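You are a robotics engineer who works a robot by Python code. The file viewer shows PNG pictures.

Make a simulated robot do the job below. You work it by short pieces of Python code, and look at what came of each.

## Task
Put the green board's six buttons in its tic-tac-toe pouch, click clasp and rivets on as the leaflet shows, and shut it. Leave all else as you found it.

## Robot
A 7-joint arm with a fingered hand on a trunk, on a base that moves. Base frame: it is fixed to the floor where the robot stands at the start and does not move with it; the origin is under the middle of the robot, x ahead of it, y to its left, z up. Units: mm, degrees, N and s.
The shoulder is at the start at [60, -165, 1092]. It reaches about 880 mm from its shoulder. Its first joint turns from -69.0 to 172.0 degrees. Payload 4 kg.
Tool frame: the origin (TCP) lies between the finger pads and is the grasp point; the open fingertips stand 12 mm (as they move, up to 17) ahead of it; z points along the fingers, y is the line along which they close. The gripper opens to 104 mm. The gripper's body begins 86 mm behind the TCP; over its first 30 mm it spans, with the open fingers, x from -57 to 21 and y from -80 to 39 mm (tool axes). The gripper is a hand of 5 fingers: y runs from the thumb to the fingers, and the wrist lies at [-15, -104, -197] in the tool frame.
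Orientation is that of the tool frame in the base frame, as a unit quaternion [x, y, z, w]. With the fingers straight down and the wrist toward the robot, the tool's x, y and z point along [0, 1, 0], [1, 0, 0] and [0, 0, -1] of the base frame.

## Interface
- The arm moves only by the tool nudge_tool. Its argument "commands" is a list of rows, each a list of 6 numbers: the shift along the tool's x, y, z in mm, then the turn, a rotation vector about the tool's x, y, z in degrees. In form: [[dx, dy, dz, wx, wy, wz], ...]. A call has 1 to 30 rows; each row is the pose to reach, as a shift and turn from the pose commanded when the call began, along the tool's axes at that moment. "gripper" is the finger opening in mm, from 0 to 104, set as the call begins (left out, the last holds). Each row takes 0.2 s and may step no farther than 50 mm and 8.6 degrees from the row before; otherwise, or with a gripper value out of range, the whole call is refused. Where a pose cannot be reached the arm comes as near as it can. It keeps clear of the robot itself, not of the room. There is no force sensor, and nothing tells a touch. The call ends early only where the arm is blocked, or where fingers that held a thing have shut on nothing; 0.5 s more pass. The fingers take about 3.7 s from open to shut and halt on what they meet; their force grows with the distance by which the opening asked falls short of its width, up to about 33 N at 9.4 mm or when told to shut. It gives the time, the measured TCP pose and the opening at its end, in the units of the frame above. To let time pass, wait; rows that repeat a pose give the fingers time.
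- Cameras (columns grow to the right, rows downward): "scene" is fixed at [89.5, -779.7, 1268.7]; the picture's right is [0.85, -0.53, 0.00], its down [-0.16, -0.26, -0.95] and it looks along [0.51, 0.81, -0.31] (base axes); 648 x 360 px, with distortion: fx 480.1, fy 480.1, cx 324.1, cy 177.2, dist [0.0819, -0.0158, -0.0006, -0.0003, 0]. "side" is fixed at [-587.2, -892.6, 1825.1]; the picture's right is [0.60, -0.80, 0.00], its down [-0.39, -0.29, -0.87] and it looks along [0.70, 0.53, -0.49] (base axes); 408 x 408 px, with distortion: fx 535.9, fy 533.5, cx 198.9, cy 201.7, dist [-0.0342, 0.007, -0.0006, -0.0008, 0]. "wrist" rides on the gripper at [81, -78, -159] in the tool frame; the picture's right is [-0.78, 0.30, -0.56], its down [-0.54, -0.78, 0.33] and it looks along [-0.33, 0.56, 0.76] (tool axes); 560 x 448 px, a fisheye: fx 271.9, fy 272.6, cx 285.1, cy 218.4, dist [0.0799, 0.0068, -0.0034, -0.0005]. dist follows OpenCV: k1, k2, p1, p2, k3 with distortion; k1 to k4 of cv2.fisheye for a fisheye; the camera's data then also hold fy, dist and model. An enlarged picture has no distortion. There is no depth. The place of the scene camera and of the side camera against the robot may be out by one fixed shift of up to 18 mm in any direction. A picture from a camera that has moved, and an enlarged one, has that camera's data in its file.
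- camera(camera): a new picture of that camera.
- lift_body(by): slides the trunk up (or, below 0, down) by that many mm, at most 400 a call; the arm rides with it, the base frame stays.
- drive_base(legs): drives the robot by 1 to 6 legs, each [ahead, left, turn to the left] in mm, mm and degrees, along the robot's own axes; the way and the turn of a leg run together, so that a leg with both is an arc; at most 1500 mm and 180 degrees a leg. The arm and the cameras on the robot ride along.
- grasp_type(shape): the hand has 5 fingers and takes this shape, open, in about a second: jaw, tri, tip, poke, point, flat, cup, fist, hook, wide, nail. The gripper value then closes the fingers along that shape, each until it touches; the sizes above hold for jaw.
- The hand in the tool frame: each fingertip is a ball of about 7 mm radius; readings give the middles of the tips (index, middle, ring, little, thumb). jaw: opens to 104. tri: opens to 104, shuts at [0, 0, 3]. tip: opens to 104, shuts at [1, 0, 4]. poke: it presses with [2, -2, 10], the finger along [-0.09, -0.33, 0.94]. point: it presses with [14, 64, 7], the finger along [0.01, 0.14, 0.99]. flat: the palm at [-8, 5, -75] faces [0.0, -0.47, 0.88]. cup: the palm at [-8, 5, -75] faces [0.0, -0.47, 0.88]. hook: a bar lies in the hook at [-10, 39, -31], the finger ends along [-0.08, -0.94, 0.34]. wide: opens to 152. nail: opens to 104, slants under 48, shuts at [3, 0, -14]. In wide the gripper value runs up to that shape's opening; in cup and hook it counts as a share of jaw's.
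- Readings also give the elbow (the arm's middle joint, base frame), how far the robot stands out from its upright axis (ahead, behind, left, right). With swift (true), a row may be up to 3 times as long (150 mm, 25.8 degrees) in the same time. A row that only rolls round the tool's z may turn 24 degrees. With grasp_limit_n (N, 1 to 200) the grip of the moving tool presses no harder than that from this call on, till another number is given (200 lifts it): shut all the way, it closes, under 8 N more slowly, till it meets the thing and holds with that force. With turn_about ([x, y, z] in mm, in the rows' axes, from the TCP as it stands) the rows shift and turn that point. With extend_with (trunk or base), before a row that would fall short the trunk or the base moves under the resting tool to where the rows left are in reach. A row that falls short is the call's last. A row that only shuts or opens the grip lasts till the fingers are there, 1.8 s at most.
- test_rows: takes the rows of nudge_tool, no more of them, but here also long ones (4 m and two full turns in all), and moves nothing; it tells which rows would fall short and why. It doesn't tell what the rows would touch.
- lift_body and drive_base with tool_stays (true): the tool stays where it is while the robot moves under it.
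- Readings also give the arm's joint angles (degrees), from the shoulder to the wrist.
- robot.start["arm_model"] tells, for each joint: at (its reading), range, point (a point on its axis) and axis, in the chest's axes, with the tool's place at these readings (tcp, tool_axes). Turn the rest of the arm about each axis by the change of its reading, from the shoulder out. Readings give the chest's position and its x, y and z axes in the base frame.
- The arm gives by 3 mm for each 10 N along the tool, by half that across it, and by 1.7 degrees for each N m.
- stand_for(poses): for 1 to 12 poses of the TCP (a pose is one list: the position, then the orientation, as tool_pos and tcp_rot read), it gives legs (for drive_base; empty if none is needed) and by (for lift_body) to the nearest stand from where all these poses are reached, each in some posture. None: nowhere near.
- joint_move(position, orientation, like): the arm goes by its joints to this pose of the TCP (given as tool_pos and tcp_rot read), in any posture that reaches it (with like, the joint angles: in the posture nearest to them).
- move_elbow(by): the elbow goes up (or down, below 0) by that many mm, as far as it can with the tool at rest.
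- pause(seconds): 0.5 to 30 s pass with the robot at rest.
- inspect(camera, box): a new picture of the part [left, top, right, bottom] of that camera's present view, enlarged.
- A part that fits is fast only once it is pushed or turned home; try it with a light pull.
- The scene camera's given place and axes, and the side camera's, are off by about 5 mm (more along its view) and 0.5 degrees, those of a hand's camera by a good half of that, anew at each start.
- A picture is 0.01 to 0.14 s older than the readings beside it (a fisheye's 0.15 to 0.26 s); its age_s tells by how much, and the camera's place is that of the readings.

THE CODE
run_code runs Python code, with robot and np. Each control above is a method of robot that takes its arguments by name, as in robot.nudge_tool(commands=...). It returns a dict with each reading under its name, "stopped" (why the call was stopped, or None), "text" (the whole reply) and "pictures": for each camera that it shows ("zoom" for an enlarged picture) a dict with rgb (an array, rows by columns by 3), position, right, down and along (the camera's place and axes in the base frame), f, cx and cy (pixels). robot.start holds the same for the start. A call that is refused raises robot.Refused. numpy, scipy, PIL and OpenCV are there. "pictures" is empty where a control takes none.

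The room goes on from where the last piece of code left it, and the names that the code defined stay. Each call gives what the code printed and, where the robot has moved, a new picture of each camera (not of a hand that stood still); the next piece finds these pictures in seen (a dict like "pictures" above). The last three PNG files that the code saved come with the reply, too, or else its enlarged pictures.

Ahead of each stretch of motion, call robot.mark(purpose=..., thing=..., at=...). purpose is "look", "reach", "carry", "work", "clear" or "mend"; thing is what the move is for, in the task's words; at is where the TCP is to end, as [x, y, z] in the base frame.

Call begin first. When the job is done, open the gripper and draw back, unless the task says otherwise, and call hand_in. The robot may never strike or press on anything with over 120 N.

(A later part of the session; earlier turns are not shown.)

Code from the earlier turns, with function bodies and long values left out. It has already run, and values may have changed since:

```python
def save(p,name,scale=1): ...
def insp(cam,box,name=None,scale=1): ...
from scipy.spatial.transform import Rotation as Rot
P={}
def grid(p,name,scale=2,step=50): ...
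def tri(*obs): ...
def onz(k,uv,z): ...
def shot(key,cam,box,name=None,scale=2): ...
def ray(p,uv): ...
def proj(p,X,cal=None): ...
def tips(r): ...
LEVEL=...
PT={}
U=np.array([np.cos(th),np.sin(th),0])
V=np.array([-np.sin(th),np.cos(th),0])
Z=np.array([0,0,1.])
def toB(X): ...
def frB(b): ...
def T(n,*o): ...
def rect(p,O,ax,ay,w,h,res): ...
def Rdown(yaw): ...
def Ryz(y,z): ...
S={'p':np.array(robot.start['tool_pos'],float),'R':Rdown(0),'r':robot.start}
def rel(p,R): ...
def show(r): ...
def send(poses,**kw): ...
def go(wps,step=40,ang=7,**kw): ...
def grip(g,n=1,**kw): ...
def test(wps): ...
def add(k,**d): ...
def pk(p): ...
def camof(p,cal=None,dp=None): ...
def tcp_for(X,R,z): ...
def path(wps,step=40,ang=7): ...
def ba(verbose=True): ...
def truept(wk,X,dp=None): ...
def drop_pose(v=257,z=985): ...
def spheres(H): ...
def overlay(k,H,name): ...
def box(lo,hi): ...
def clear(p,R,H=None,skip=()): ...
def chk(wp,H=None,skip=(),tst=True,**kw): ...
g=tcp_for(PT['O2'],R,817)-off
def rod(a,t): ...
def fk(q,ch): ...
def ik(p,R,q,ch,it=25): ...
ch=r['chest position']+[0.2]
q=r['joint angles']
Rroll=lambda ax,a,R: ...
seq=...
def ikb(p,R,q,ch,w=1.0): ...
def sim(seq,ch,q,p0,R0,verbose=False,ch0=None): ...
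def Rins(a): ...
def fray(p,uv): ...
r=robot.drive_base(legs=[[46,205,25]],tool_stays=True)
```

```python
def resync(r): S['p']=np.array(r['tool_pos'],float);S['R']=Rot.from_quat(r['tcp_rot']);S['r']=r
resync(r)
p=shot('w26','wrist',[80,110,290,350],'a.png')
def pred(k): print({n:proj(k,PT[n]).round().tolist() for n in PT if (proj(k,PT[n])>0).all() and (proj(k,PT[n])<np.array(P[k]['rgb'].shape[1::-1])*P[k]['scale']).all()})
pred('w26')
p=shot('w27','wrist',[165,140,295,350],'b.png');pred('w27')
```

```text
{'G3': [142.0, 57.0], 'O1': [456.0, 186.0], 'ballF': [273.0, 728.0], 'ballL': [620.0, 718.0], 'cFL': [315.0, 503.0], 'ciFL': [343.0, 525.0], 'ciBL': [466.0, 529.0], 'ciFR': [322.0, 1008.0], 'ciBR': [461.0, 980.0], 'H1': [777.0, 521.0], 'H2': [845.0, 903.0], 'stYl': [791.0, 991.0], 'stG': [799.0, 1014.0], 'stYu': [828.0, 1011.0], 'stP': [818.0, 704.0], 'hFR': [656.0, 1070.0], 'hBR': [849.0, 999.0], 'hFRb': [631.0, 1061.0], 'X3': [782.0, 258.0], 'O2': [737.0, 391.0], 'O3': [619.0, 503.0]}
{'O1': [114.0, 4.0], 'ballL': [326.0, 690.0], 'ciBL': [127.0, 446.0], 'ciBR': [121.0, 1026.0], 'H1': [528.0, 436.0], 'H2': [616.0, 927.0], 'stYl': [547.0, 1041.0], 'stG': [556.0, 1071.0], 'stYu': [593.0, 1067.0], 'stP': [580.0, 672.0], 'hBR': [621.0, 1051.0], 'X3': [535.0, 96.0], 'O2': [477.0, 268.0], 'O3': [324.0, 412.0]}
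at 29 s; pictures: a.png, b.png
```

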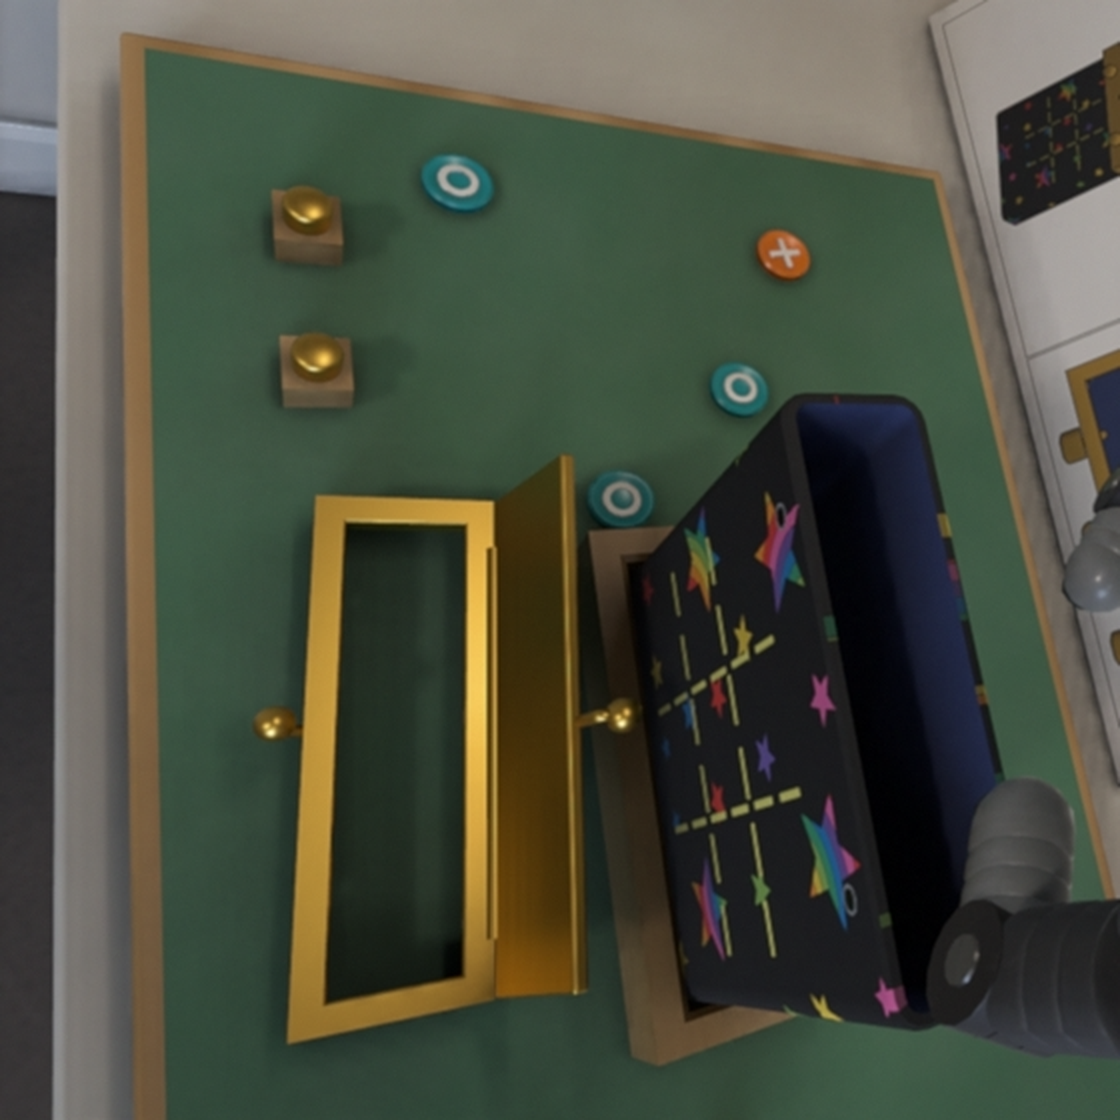

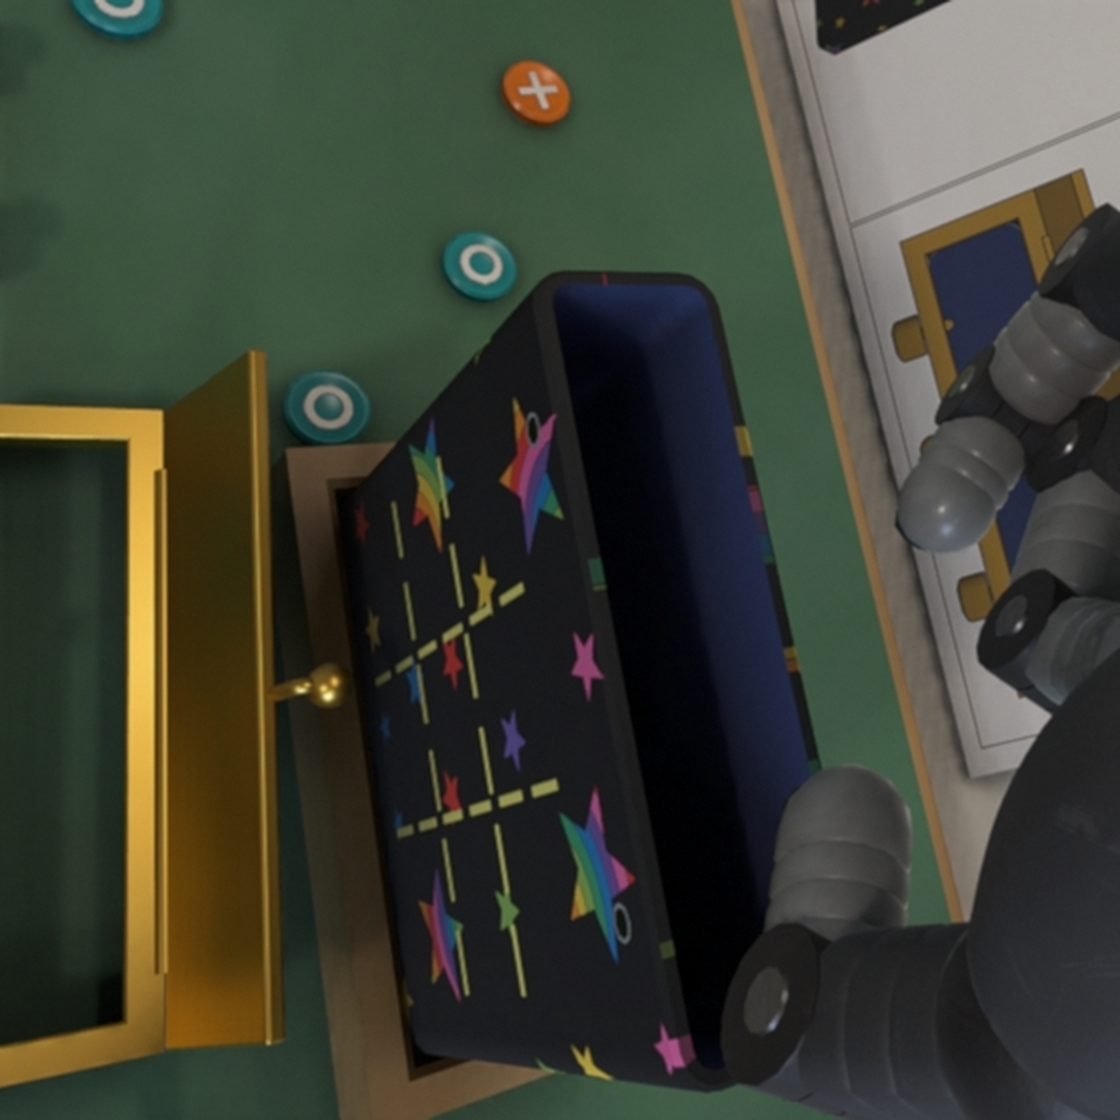

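```python
add('w26',G3=(145,48),O1=(458,180),ballF=(274,723),cFL=(316,495),ciFL=(345,518),ciBL=(467,523),ciFR=(325,1004),ciBR=(464,977))
add('w27',X3=(538,90),O2=(481,264),O3=(328,407),ballL=(329,686),H1=(533,428),H2=(622,922),stP=(586,664))
add('w15',O2=(300,155),O3=(113,263))
LEVEL[2]=['X1','X2','O1','X3','O2','O3']
ba(False)
print((truept('w26',np.array(r['tool_pos']))-r['tool_pos']).round(1))
for n in ['H1','H2','G1','O1','X3','O2','O3']: print(n,toB(PT[n]))
off=np.array([0,0,0.])
R=Rdown(-24);g=tcp_for(PT['O2'],R,818)-off
wp=[(frB([152,330,1015]),Rdown(0),30),(frB([169,388,990]),Rdown(-20),30),(g+[0,0,110],R,30),(g+[0,0,30],R,28),(g+[0,0,24],R,5)]
chk(wp)
```

```text
cost 72.18269688659595 {'scene': array([-2.59, -6.39, -3.12, -0.23,  0.27,  0.24]), 'side': array([-4.01, -5.83, -2.54,  0.05, -0.21, -0.13]), 'wrist': array([-0.49, -3.64,  7.25,  0.03, -0.35, -0.02])} [array([-0.71,  0.34, -0.45,  0.11,  0.02,  0.  ]), array([-0.59,  0.09,  0.18,  0.05, -0.13,  0.07]), array([ 1.81, -0.36, -1.82, -0.17,  0.01,  0.03]), array([ 1.43,  0.73, -1.14,  0.04, -0.04, -0.1 ]), array([ 0.6 , -0.11,  0.64,  0.03, -0.07, -0.15]), array([-0.78,  0.69,  0.96, -0.05, -0.02, -0.07])]
[-0.3 -0.3 -1.4]
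H1 [115.5 297.8 978.4]
H2 [115.4 217.8 978.3]
G1 [  0.3   3.9 828. ]
O1 [ 83.2 472.9 832.6]
X3 [200.7 457.2 832.6]
O2 [171.6 395.8 832.6]
O3 [122.6 353.  832.6]
[ 137.7  261.3 1025.4] [('pouch', (42.8, [3.0, -43.0, -14.0])), ('back', (71.0, [2.0, 24.0, -14.0]))]
[ 141.   279.5 1023.7] [('pouch', (41.0, [3.0, -43.0, -14.0])), ('back', (69.2, [2.0, 24.0, -14.0]))]
[ 144.8  298.1 1021. ] [('pouch', (38.2, [3.0, -43.0, -14.0])), ('back', (66.5, [2.0, 24.0, -14.0]))]
[ 148.9  316.9 1017.6] [('pouch', (34.5, [3.0, -43.0, -14.0])), ('back', (64.1, [2.0, 24.0, -14.0]))]
[ 153.6  336.4 1013.7] [('pouch', (30.3, [3.0, -43.0, -14.0])), ('back', (63.0, [2.0, -24.0, -15.0]))]
[ 160.2  360.5 1007.4] [('pouch', (35.4, [3.0, -43.0, -14.0])), ('back', (64.7, [2.0, -24.0, -15.0]))]
[166.6 381.3 998. ] [('pouch', (51.3, [3.0, -43.0, -14.0])), ('back', (71.7, [2.0, -24.0, -15.0]))]
[169.7 389.4 983.6] [('pouch', (46.7, [-39.0, 2.0, -49.0])), ('back', (69.4, [-26.0, 5.0, -41.0]))]
[171.4 392.4 953.6] [('pouch', (29.6, [-39.0, 2.0, -49.0])), ('back', (45.6, [-39.0, 2.0, -49.0]))]
[171.9 393.3 922.1] [('pouch', (25.9, [-37.0, -8.0, -62.0])), ('back', (27.9, [-39.0, 2.0, -49.0]))]
[171.9 393.3 889.5] [('pouch', (15.8, [-44.0, -9.0, -107.0])), ('back', (26.2, [-39.0, 2.0, -49.0]))]
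[171.9 393.3 860.1] [('pouch', (13.7, [-44.0, -14.0, -110.0])), ('back', (16.8, [-44.0, -4.0, -104.0]))]
[171.9 393.3 846.2] [('pouch', (13.7, [-44.0, -14.0, -110.0])), ('back', (16.5, [-44.0, -4.0, -104.0]))]
[171.9 393.3 842. ] [('pouch', (13.7, [-44.0, -14.0, -110.0])), ('back', (16.5, [-44.0, -4.0, -104.0]))]
every row is in reach
at 29 s; pictures: scene, wrist, side
```

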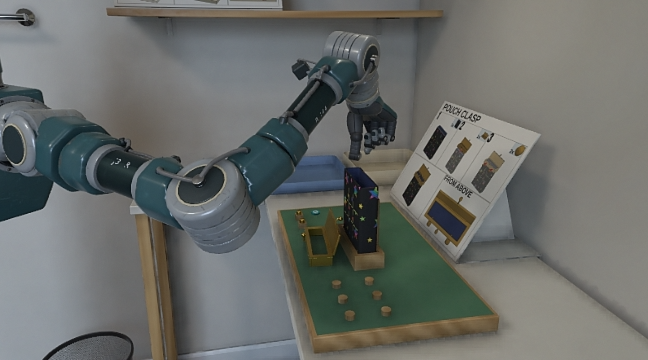

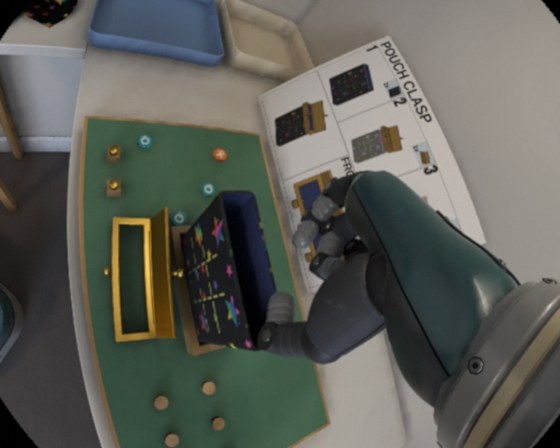

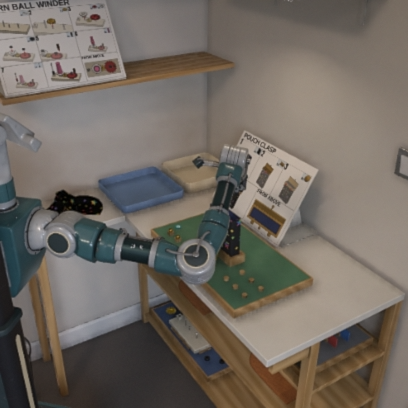

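```python
robot.mark(purpose='reach',thing='teal button left of the pouch',at=[float(x) for x in g])
r=go(wp)
def findbtn(key,X):
    p=shot(key,'wrist',[225,200,345,320],'c.png',1);im=p['rgb'].astype(float)
    uv=proj(key,X);mn=im.min(2);mx=im.max(2);yy,xx=np.mgrid[:im.shape[0],:im.shape[1]]
    for _ in range(3):
        roi=np.hypot(xx-uv[0],yy-uv[1])<52
        m=roi&((mx-mn)/(mx+1)<0.22)&(mn>0.7*np.percentile(mn[roi],95))
        uv=np.array([xx[m].mean(),yy[m].mean()])
    Y=onz(key,uv,832.6);print('btn px',uv.round(1),m.sum(),'->',Y.round(1),'diff',(Y-X).round(1));return Y
Y=findbtn('w28',PT['O2'])
p=shot('w29','wrist',[215,270,355,430],'a.png')
```

```text
t 32.6 stopped None pos [707.7, 45.4, 843.0] B [172.  392.3 843. ] err [-0.3 -1.   1. ] rot err [-0.25 -0.03  0.08] grip 32.9
 tips [[2.3, 24.1, -13.3], [-9.3, -4.1, -46.4], [-25.2, -6.8, -55.9], [-37.3, -8.9, -62.0], [1.7, -24.8, -15.5]] 
 q [-51.9, 121.9, 26.2, 93.3, 65.9, -53.9, 92.3] elbow [385.8, -103.0, 1195.2] chest [3.5, 209.8, 1091.5]
btn px [222.5 342.9] 2488 -> [709.1  49.2 832.6] diff [ 0.6  0.3 -0. ]
at 33 s; pictures: scene, wrist, side, c.png, a.png
```

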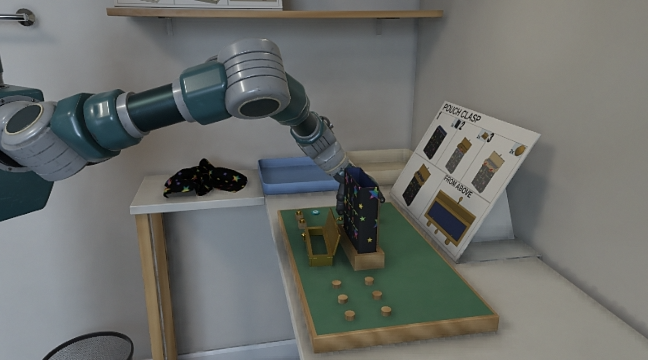

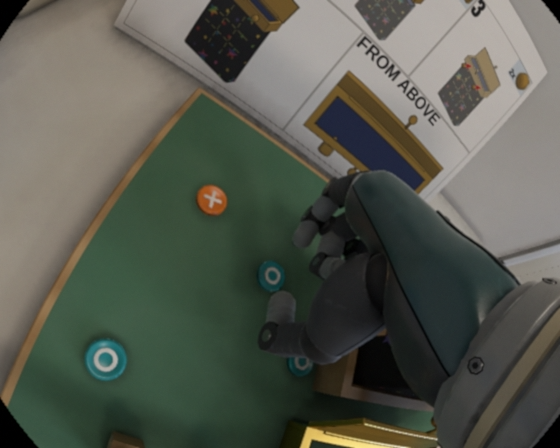

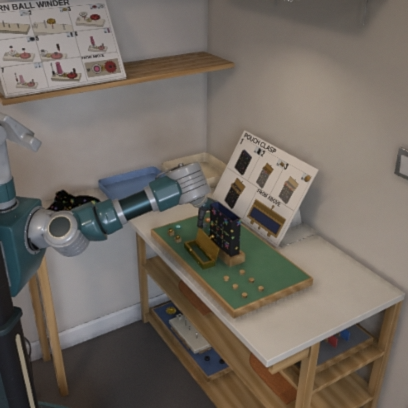

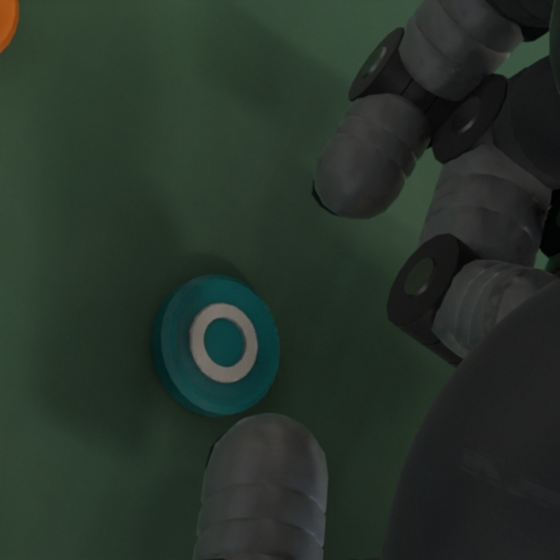

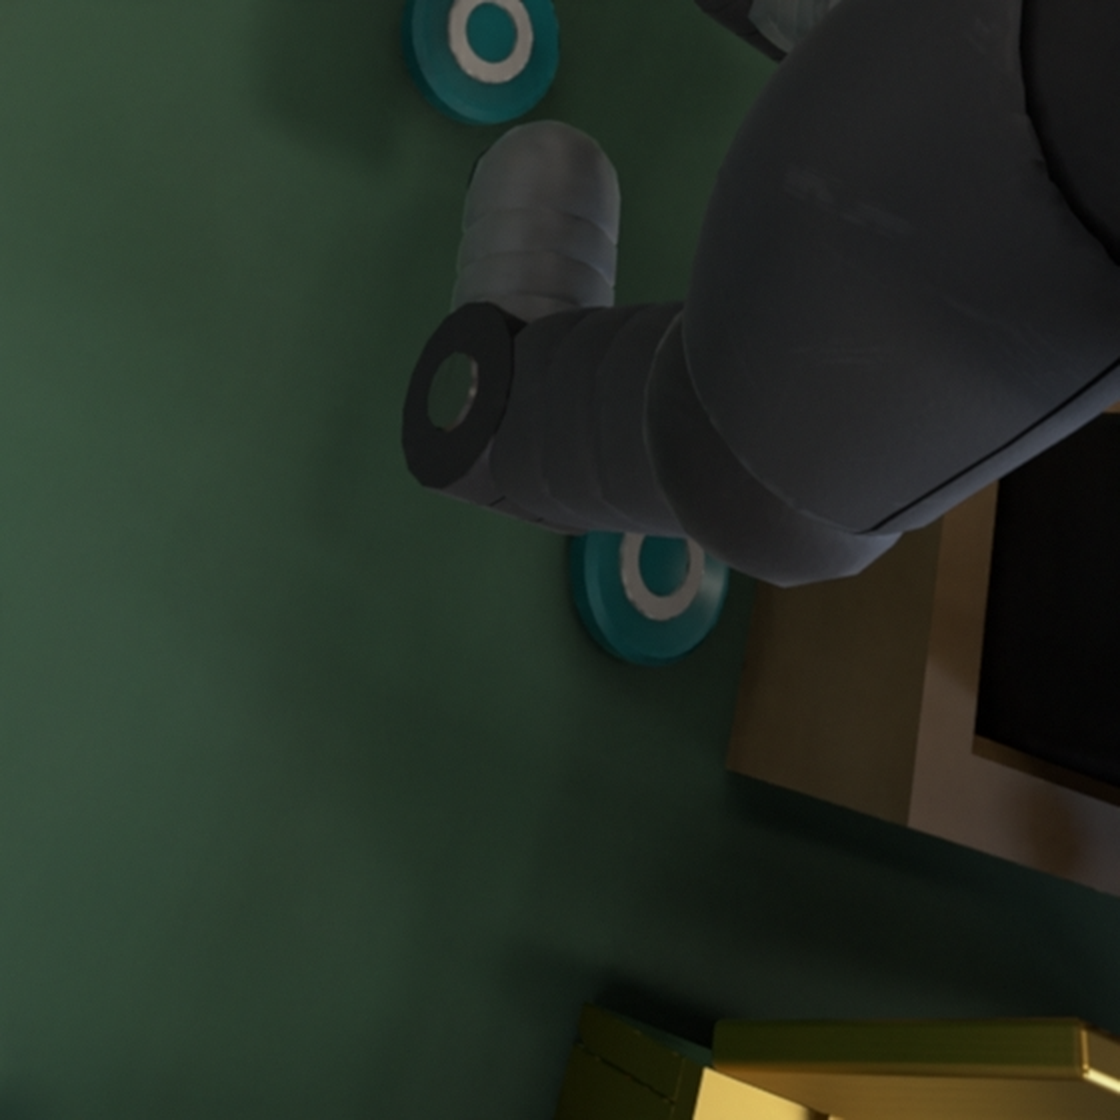

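```python
print('O3',toB(onz('w29',(663,565),832.6)),'holder corner',toB(onz('w29',(727,769),828)))
def pick(Y,R,zc=818.3):
    r=S['r'];err=np.array(r['tool_pos'])-S['p']
    g=tcp_for(Y,R,zc)-err*0.8
    r=go([(g+[0,0,10],R,15),(g,R,5)])
    r=grip(0,1,grasp_limit_n=5)
    shot('wp','wrist',[235,200,345,320],'c.png',1)
    assert r['grip_width']>12
    return r
r=pick((Y+PT['O2'])/2,R)
RD=Rdown(0);off=np.array([-0.3,-0.8,1.0])
robot.mark(purpose='carry',thing='teal button into the pouch',at=[float(x) for x in drop_pose(292)])
p0=S['p'].copy()
wp=[(p0+[0,0,26],R,8),(p0+[0,0,110],R,28),(frB([167,385,988]),Rdown(-20),30),(frB([146,335,1002]),Rdown(-6),25),(drop_pose(295,992),RD,20),(drop_pose(292,985),RD,5)]
print([clear(*w)[0][1][0] for w in path(wp)])
r=go(wp)
p=shot('w30','wrist',[190,160,390,360],'b.png');pred('w30')
p=shot('s19','scene',[320,140,420,210],'a.png')
```

```text
O3 [122.7 353.2 832.6] holder corner [105.2 334.4 828. ]
t 33.6 stopped None pos [709.8, 46.8, 820.7] B [173.5 394.4 820.7] err [ 1.3 -0.5  3.2] rot err [-0.16 -0.38 -0.08] grip 33.7
 tips [[2.0, 23.6, -13.6], [-9.3, -4.1, -46.4], [-25.2, -6.8, -55.9], [-37.3, -8.9, -62.0], [1.7, -24.8, -15.5]] 
 q [-55.6, 122.8, 26.4, 92.2, 63.7, -51.5, 95.4] elbow [394.2, -96.0, 1181.9] chest [3.1, 210.7, 1092.1]
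t 35.3 stopped None pos [709.4, 47.9, 820.6] B [172.7 395.2 820.6] err [0.9 0.6 3.1] rot err [-0.07 -0.32  0.08] grip 17.7
 tips [[3.0, 15.1, -13.5], [-9.1, -3.9, -52.9], [-24.2, -6.4, -59.9], [-35.7, -6.9, -65.2], [1.6, -16.8, -15.2]] 
 q [-55.7, 122.9, 26.4, 92.1, 63.9, -51.5, 95.3] elbow [394.2, -96.0, 1181.9] chest [2.9, 210.9, 1092.0]
[14.8, 14.8, 14.8, 14.8, 14.8, 26.9, 27.8, 39.0, 48.9, 31.4, 20.1, 17.1, 11.3, 6.6, 2.4]
t 38.6 stopped None pos [634.7, -35.4, 983.4] B [133.1 290.6 983.4] err [-1.5  1.3 -0.6] rot err [-0.16 -0.16 -0.16] grip 16.7
 tips [[3.0, 15.1, -13.5], [-9.8, -2.7, -56.9], [-24.4, -4.8, -63.8], [-36.8, -5.8, -68.7], [1.6, -16.8, -15.2]] 
 q [-4.5, 84.0, 25.6, 104.9, 67.0, -81.6, 35.2] elbow [276.9, -212.3, 1063.5] chest [2.5, 209.4, 1092.4]
{'X1': [701.0, 1066.0], 'G2': [1089.0, 1052.0], 'ballL': [201.0, 916.0], 'H1': [402.0, 660.0], 'H2': [772.0, 1105.0], 'stYl': [568.0, 1054.0], 'stP': [611.0, 890.0], 'hBR': [598.0, 980.0]}
at 39 s; pictures: scene, wrist, side, c.png, b.png, a.png
```

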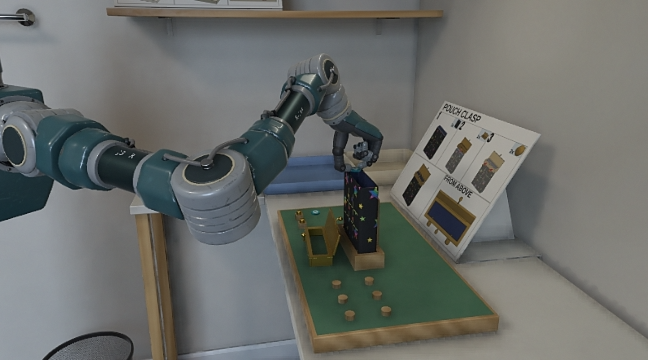

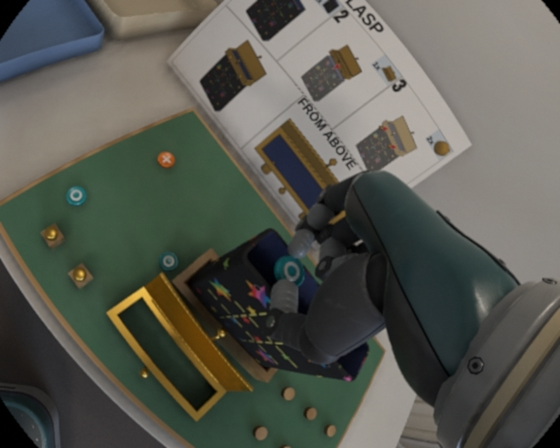

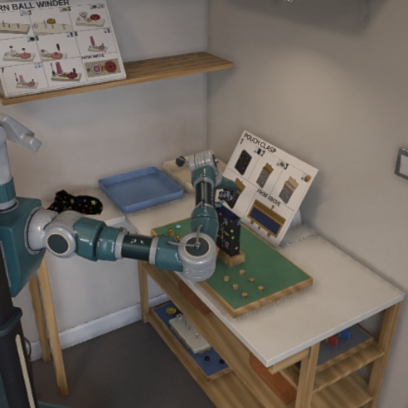

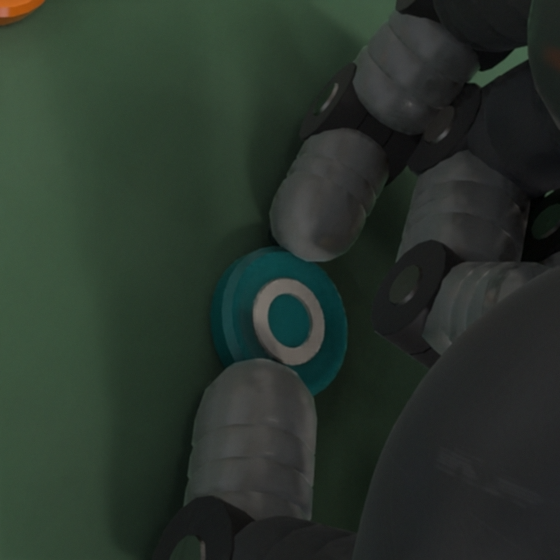

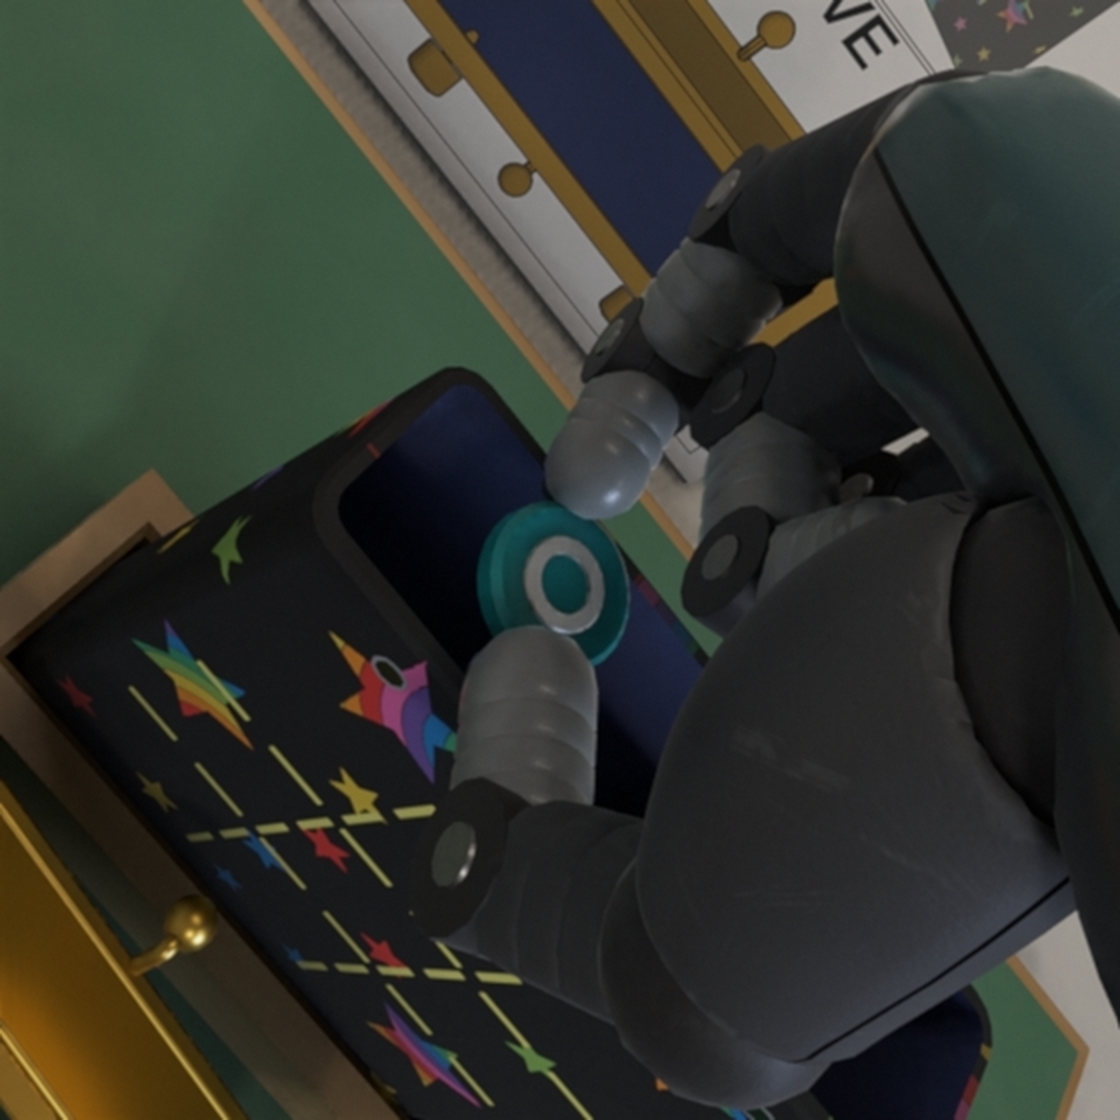

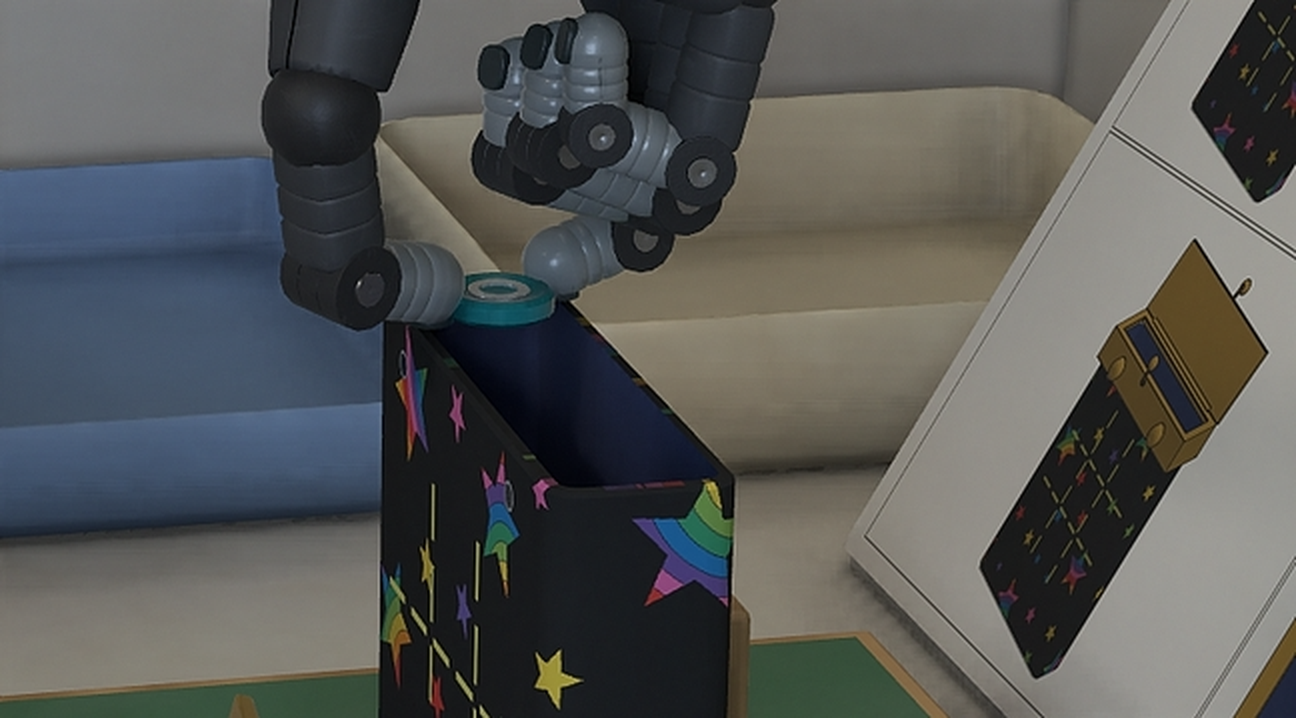

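```python
print(toB(onz('s19',(500,289),995.2)))
r=grip(33,1)
p=shot('s19','scene',[320,140,420,210],'a.png',1)
off=np.array([-0.3,0,0])
R=Rdown(-10);g=tcp_for(PT['X3'],R,818)-off
wp=[(frB([145,325,1000]),Rdown(-2),22),(frB([185,425,985]),Rdown(-8),35),(g+[0,0,90],R,32),(g+[0,0,30],R,28),(g+[0,0,24],R,5)]
chk(wp+[(g,R,15)])
```

```text
[132.6 289.8 995.2]
t 40.1 stopped None pos [634.9, -36.4, 983.3] B [133.7 289.7 983.3] err [-1.3  0.3 -0.7] rot err [-0.16 -0.16 -0.24] grip 31.8
 tips [[1.6, 22.7, -13.6], [-9.2, -4.0, -48.1], [-24.8, -6.7, -57.2], [-37.0, -7.7, -64.0], [1.1, -24.0, -15.8]] 
 q [-4.5, 83.9, 25.7, 104.8, 67.0, -81.7, 35.1] elbow [276.9, -212.3, 1063.5] chest [2.4, 209.5, 1092.4]
[139.3 306.5 995.7] [('pouch', (13.7, [2.0, -24.0, -15.0])), ('back', (41.2, [2.0, 24.0, -14.0]))]
[ 145.9  327.8 1000. ] [('pouch', (17.5, [2.0, -34.0, -14.0])), ('back', (48.5, [2.0, 24.0, -14.0]))]
[157.4 359.4 997.9] [('pouch', (25.4, [3.0, -43.0, -14.0])), ('back', (55.8, [2.0, -24.0, -15.0]))]
[171.9 395.6 993. ] [('pouch', (56.2, [3.0, -43.0, -14.0])), ('back', (74.8, [3.0, -43.0, -14.0]))]
[184.  423.  985.9] [('pouch', (79.5, [-39.0, 2.0, -49.0])), ('back', (94.4, [3.0, -43.0, -14.0]))]
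[192.5 438.8 968.1] [('pouch', (87.8, [-39.0, 2.0, -49.0])), ('back', (97.9, [-39.0, 2.0, -49.0]))]
[199.6 450.9 935.5] [('pouch', (92.9, [-42.0, -35.0, -120.0])), ('back', (97.9, [-39.0, 2.0, -49.0]))]
[202.  455.  903.9] [('pouch', (79.6, [-42.0, -40.0, -122.0])), ('back', (95.2, [-43.0, -30.0, -117.0]))]
[202.  455.  871.6] [('pouch', (66.1, [-15.0, -80.0, -165.0])), ('back', (79.8, [-42.0, -40.0, -122.0]))]
[202.  455.  848.8] [('pouch', (58.1, [-15.0, -80.0, -165.0])), ('back', (74.1, [-42.0, -40.0, -122.0]))]
[202.  455.  843.8] [('pouch', (57.0, [-15.0, -80.0, -165.0])), ('back', (72.2, [-15.0, -80.0, -165.0]))]
[202.  455.  835.1] [('pouch', (55.6, [-15.0, -80.0, -165.0])), ('back', (68.8, [-15.0, -80.0, -165.0]))]
[202. 455. 818.] [('pouch', (53.1, [-15.0, -94.0, -183.0])), ('back', (64.0, [-15.0, -80.0, -165.0]))]
every row is in reach
at 40 s; pictures: scene, wrist, side, a.png
```

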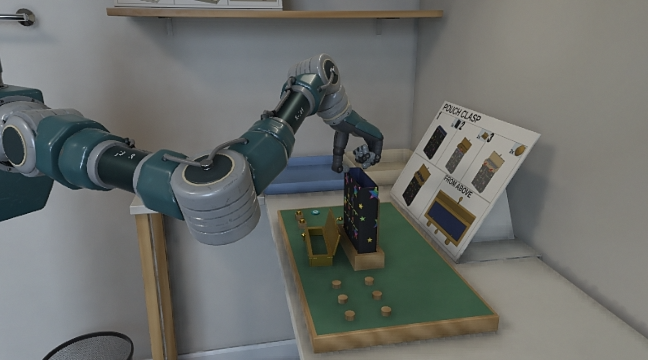

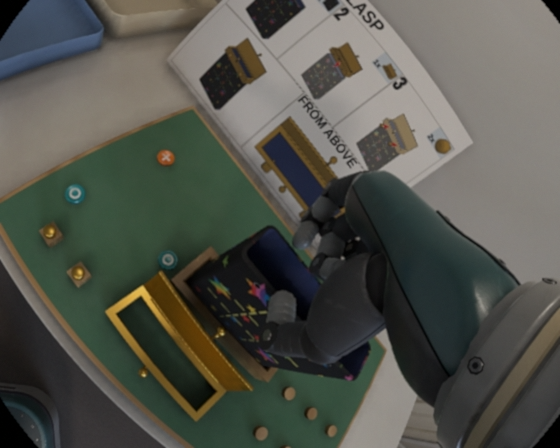

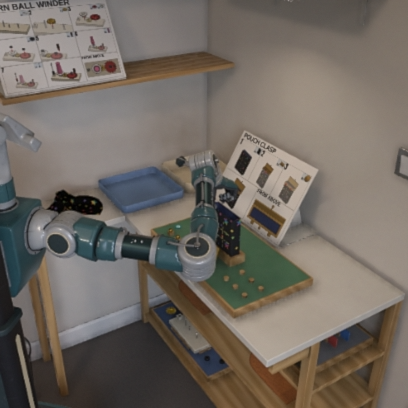

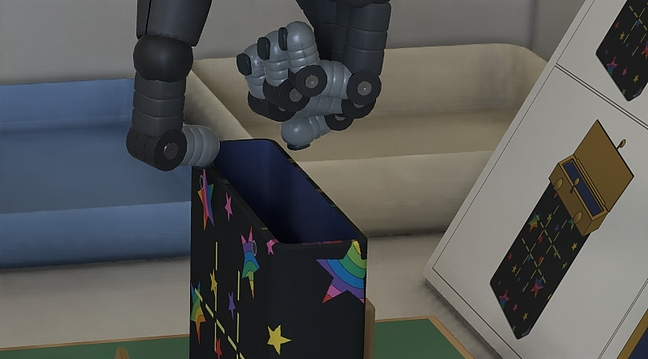

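```python
robot.mark(purpose='reach',thing='third orange button',at=[float(x) for x in g])
r=go(wp)
Y=findbtn('w31',PT['X3']);assert np.linalg.norm(Y-PT['X3'])<3
r=pick((Y+PT['X3'])/2,R)
RD=Rdown(0);off=np.array([-1.2,0.5,-0.6])
robot.mark(purpose='carry',thing='third orange button into the pouch',at=[float(x) for x in drop_pose(272)])
p0=S['p'].copy()
wp=[(p0+[0,0,26],R,8),(frB([196,445,920]),R,28),(frB([170,385,992]),Rdown(-6),30),(frB([146,325,1002]),Rdown(-2),30),(drop_pose(275,992),RD,22),(drop_pose(272,985),RD,5)]
print([clear(*w)[0][1][0] for w in path(wp)])
r=go(wp)
p=shot('w30','wrist',[190,160,390,360],'b.png',1)
p=shot('s19','scene',[320,140,420,210],'a.png');print(proj('s19',frB([133.3,272,996.7])))
```

```text
t 42.8 stopped None pos [758.7, 91.4, 841.3] B [203.  453.6 841.3] err [ 0.5 -1.6 -0.7] rot err [ 0.    0.   -0.23] grip 31.8
 tips [[1.6, 22.7, -13.6], [-8.6, -4.0, -46.1], [-25.0, -7.4, -55.3], [-36.5, -8.1, -61.8], [1.1, -24.0, -15.8]] 
 q [-58.5, 130.7, 27.5, 80.9, 76.5, -40.3, 75.9] elbow [413.9, -56.1, 1196.4] chest [4.1, 211.1, 1092.3]
btn px [223.3 344.9] 1892 -> [757.2  97.1 832.6] diff [-0.7  1.6 -0. ]
t 43.8 stopped None pos [759.3, 94.4, 821.2] B [202.5 456.6 821.2] err [ 2.1 -0.7  2.3] rot err [ 0.06 -0.25 -0.14] grip 32.8
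 tips [[1.7, 23.4, -13.2], [-8.6, -4.0, -46.1], [-25.0, -7.4, -55.3], [-36.5, -8.1, -61.8], [1.1, -24.0, -15.8]] 
 q [-61.4, 131.5, 27.5, 80.2, 74.3, -38.5, 79.1] elbow [419.6, -50.1, 1187.3] chest [3.6, 211.2, 1092.4]
t 45.3 stopped None pos [759.1, 94.0, 821.0] B [202.4 456.2 821. ] err [ 1.9 -1.1  2.1] rot err [-0.1  -0.24 -0.23] grip 18.3
 tips [[3.9, 16.1, -13.6], [-8.9, -3.9, -50.6], [-24.4, -6.9, -59.0], [-35.7, -8.2, -65.0], [3.0, -16.9, -15.2]] 
 q [-61.4, 131.5, 27.5, 80.2, 74.3, -38.5, 79.0] elbow [419.6, -50.1, 1187.3] chest [4.0, 210.3, 1091.8]
[55.2, 56.3, 57.9, 61.1, 70.0, 76.5, 78.0, 68.0, 56.8, 37.1, 19.9, 19.5, 17.2, 12.5, 8.3, 3.7]
t 48.9 stopped None pos [629.9, -56.9, 983.6] B [136.4 268.8 983.6] err [ 0.  -0.3 -2. ] rot err [-0.16  0.    0.  ] grip 16.2
 tips [[3.1, 15.6, -13.7], [-9.1, -3.1, -57.6], [-24.6, -4.9, -64.7], [-37.4, -7.2, -69.1], [1.4, -16.5, -14.3]] 
 q [-0.5, 77.3, 28.3, 104.5, 63.3, -87.9, 29.1] elbow [281.1, -206.4, 1029.2] chest [2.9, 209.2, 1093.9]
[527.75072192 307.88675866]
at 49 s; pictures: scene, wrist, side, c.png, b.png, a.png
```

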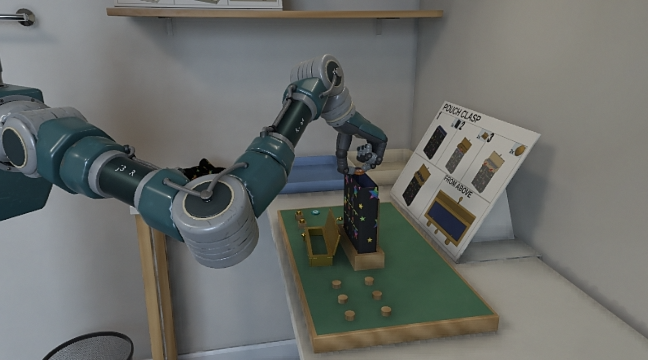

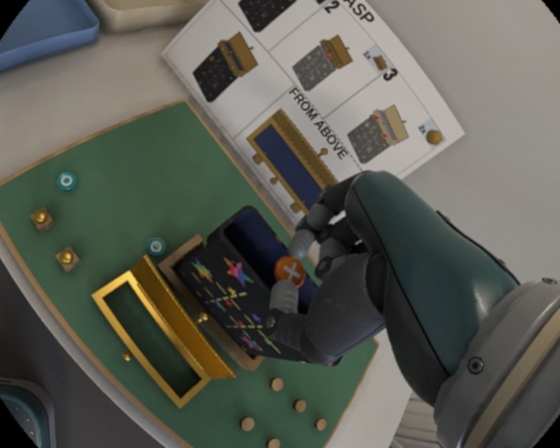

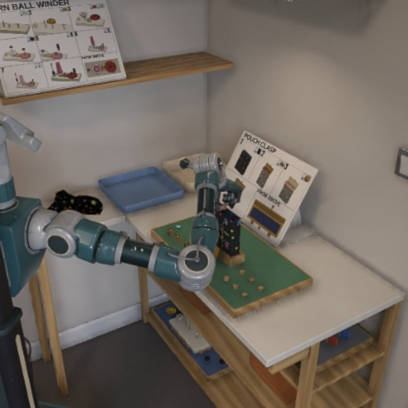

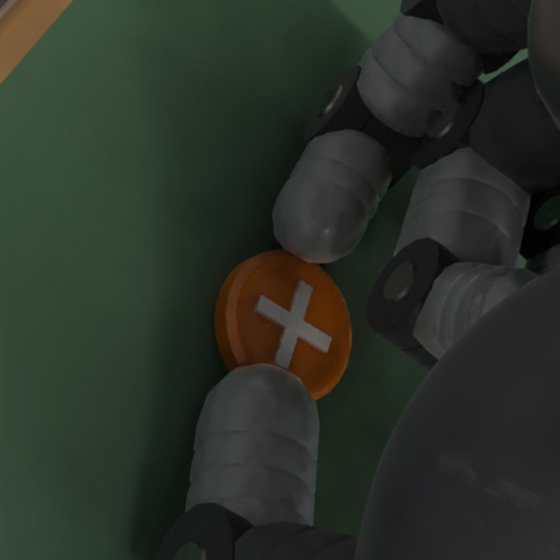

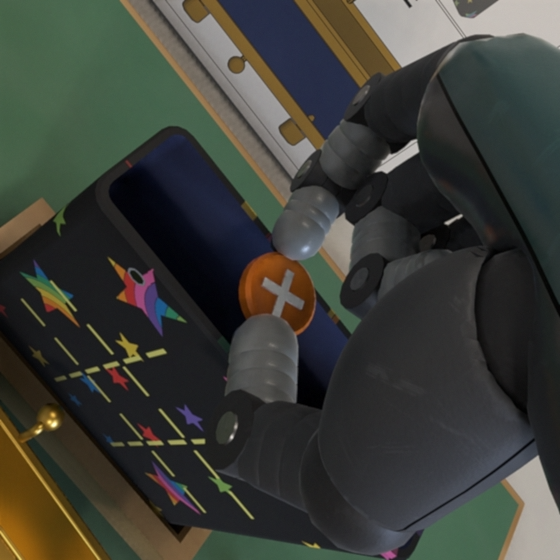

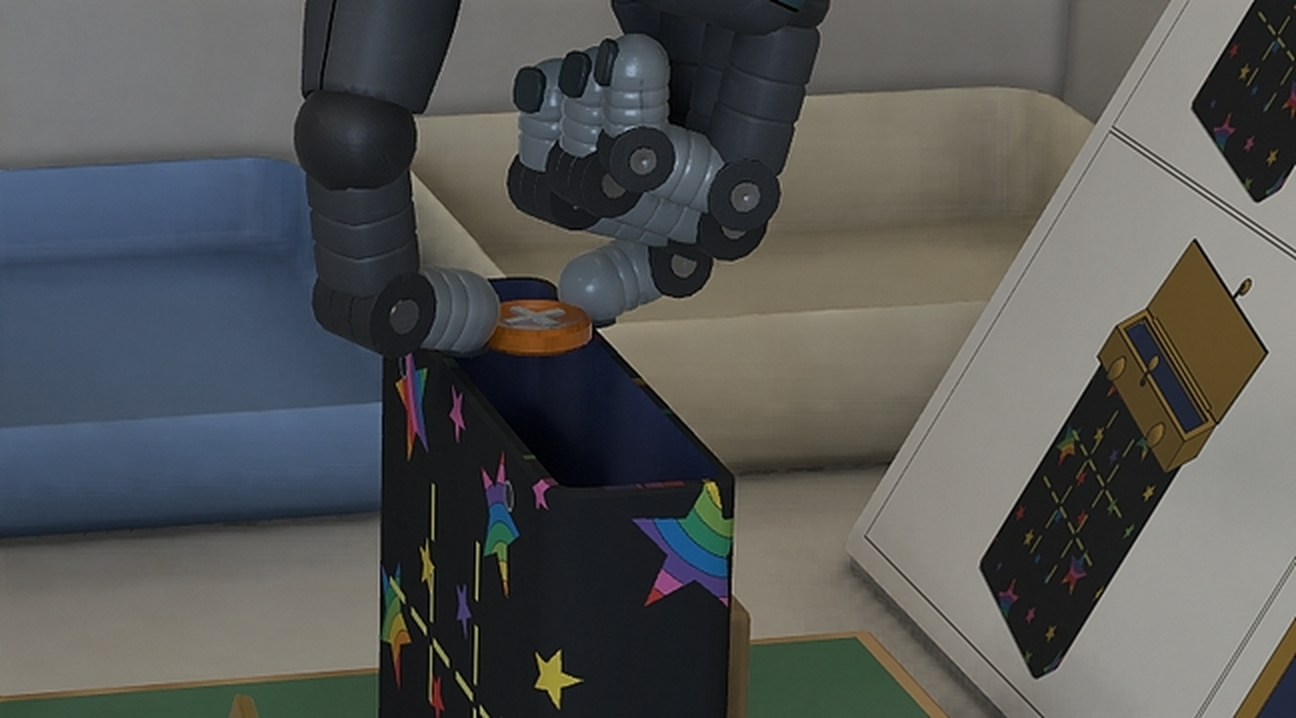

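```python
r=grip(33,1)
off=np.array([0.5,-1,0])
R=Rdown(-26);g=tcp_for(PT['O1'],R,818)-off
wp=[(frB([134,310,1001]),Rdown(-5),22),(frB([105,430,985]),Rdown(-20),35),(g+[0,0,90],R,32),(g+[0,0,30],R,28),(g+[0,0,24],R,5)]
chk(wp+[(g,R,15)])
```

```text
t 50.4 stopped None pos [629.8, -56.8, 983.8] B [136.3 268.9 983.8] err [-0.1 -0.2 -1.8] rot err [-0.32  0.    0.  ] grip 33.0
 tips [[2.2, 24.3, -12.5], [-9.5, -4.2, -48.0], [-24.5, -5.6, -57.4], [-36.9, -6.8, -62.7], [1.3, -24.0, -15.3]] 
 q [-0.5, 77.4, 28.2, 104.5, 63.3, -87.9, 29.1] elbow [278.1, -210.4, 1028.5] chest [2.8, 209.3, 1093.9]
[135.6 286.3 995.9] [('pouch', (14.1, [2.0, -24.0, -15.0])), ('back', (41.4, [2.0, 24.0, -14.0]))]
[ 134.2  307.8 1001. ] [('pouch', (19.3, [2.0, -24.0, -15.0])), ('back', (46.5, [2.0, 24.0, -14.0]))]
[130.1 336.9 999.9] [('pouch', (20.8, [2.0, -24.0, -15.0])), ('back', (50.5, [2.0, 24.0, -14.0]))]
[121.9 373.5 996.4] [('pouch', (46.1, [-26.0, 5.0, -41.0])), ('back', (69.3, [2.0, 24.0, -14.0]))]
[112.3 408.5 990.9] [('pouch', (56.1, [-45.0, 25.0, -48.0])), ('back', (81.7, [-45.0, 25.0, -48.0]))]
[103.7 433.1 983.4] [('pouch', (68.1, [-45.0, 25.0, -48.0])), ('back', (91.3, [-45.0, 25.0, -48.0]))]
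[ 94.1 452.2 962.8] [('pouch', (75.9, [-45.0, 25.0, -48.0])), ('back', (95.7, [-45.0, 25.0, -48.0]))]
[ 85.5 466.8 931.8] [('pouch', (86.3, [-46.0, 24.0, -59.0])), ('r2', (87.2, [3.0, -43.0, -14.0]))]
[ 82.7 471.1 902.4] [('r2', (60.4, [3.0, -43.0, -14.0])), ('lid', (87.4, [-45.0, 25.0, -48.0]))]
[ 82.7 471.1 870.4] [('r2', (32.0, [3.0, -43.0, -14.0])), ('r1', (69.6, [2.0, -24.0, -15.0]))]
[ 82.7 471.1 848.5] [('r2', (17.1, [2.0, -34.0, -14.0])), ('r1', (54.2, [-39.0, 2.0, -49.0]))]
[ 82.7 471.1 843.7] [('r2', (15.2, [2.0, -34.0, -14.0])), ('r1', (50.8, [-39.0, 2.0, -49.0]))]
[ 82.7 471.1 834.9] [('r2', (14.0, [2.0, -34.0, -14.0])), ('r1', (44.9, [-39.0, 2.0, -49.0]))]
[ 82.7 471.1 818. ] [('r2', (14.0, [2.0, -34.0, -14.0])), ('r1', (36.5, [-39.0, 2.0, -49.0]))]
every row is in reach
at 50 s; pictures: scene, wrist, side
```

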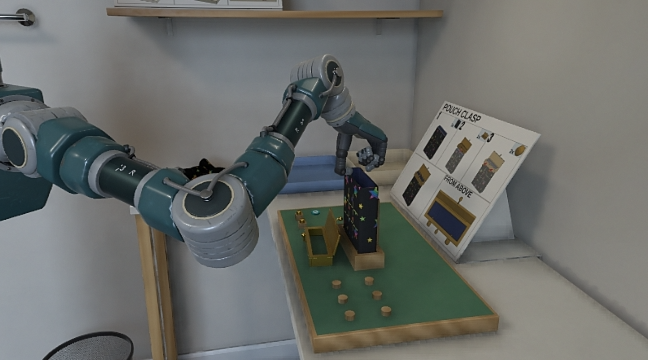

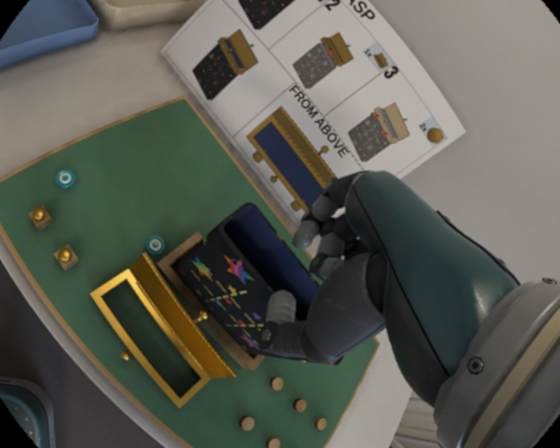

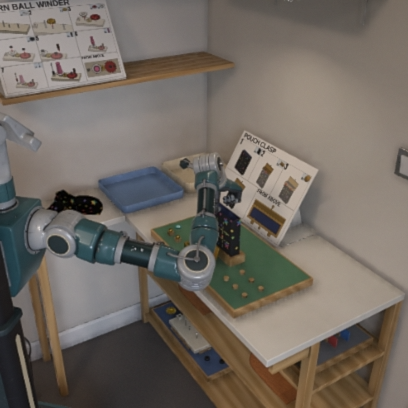

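```python
robot.mark(purpose='reach',thing='teal button next to the rivets',at=[float(x) for x in g])
r=go(wp)
Y=findbtn('w32',PT['O1']);assert np.linalg.norm(Y-PT['O1'])<3
r=pick((Y+PT['O1'])/2,R)
p=shot('s20','scene',[280,175,360,230],'c.png');p['r']=r
RD=Rdown(-8);off=np.array([-0.5,0,-1.5])
robot.mark(purpose='carry',thing='teal button into the pouch',at=[float(x) for x in drop_pose(298)])
p0=S['p'].copy()
wp=[(p0+[0,0,26],R,8),(frB([88,460,920]),R,28),(frB([108,400,992]),Rdown(-18),30),(frB([126,340,1002]),Rdown(-11),30),(drop_pose(301,992),RD,22),(drop_pose(298,985),RD,5)]
print([clear(*w)[0][1][0] for w in path(wp)])
r=go(wp)
p=shot('w30','wrist',[190,160,390,360],'b.png',1)
p=shot('s19','scene',[320,140,420,210],'a.png');print(proj('s19',frB([133.3,298,996.7])))
```

```text
t 53.3 stopped None pos [653.0, 149.4, 841.6] B [ 83.5 469.6 841.6] err [ 0.2 -1.8 -0.4] rot err [-0.06  0.1   0.01] grip 33.0
 tips [[2.2, 24.3, -12.5], [-9.1, -3.6, -46.8], [-25.0, -7.4, -56.1], [-37.2, -7.5, -62.7], [1.3, -24.0, -15.3]] 
 q [-52.4, 136.4, 25.8, 103.7, 67.8, -59.1, 114.0] elbow [412.0, -29.4, 1233.1] chest [5.3, 212.4, 1093.9]
btn px [227.5 335.5] 2418 -> [655.2 153.8 832.6] diff [ 1.3  1.2 -0. ]
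t 54.2 stopped None pos [654.3, 151.3, 819.4] B [ 84.  471.8 819.4] err [ 0.5 -0.9  0.8] rot err [-0.23 -0.28  0.01] grip 33.8
 tips [[1.9, 24.2, -14.3], [-9.1, -3.6, -46.8], [-25.0, -7.4, -56.1], [-37.2, -7.5, -62.7], [1.3, -24.0, -15.3]] 
 q [-55.6, 137.0, 25.8, 102.8, 65.4, -57.9, 116.6] elbow [421.7, -23.6, 1222.1] chest [4.9, 212.4, 1094.0]
t 55.7 stopped None pos [653.9, 151.6, 819.0] B [ 83.5 471.9 819. ] err [ 0.1 -0.6  0.4] rot err [-0.13 -0.22  0.01] grip 18.5
 tips [[3.2, 16.6, -14.4], [-8.0, -4.8, -50.3], [-24.5, -7.0, -58.9], [-36.3, -7.7, -65.1], [3.9, -17.0, -15.4]] 
 q [-55.7, 137.0, 25.8, 102.7, 65.5, -57.7, 116.5] elbow [418.3, -25.8, 1220.4] chest [2.3, 210.7, 1094.6]
[15.3, 15.3, 15.8, 23.2, 45.9, 73.1, 68.9, 58.1, 53.0, 49.3, 32.6, 20.1, 14.3, 9.5, 5.0]
t 59.3 stopped None pos [637.0, -31.5, 985.1] B [133.9 295.1 985.1] err [-1.1  0.4 -1.4] rot err [-0.25 -0.06 -0.28] grip 17.1
 tips [[3.2, 16.6, -14.4], [-7.6, -2.6, -57.0], [-24.5, -5.7, -63.0], [-36.6, -5.7, -69.2], [2.1, -17.3, -15.0]] 
 q [5.1, 88.0, 12.4, 106.0, 65.0, -82.2, 46.7] elbow [284.9, -212.5, 1087.1] chest [3.1, 209.8, 1093.9]
[492.97442726 269.70024878]
at 59 s; pictures: scene, wrist, side, c.png, b.png, a.png
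```

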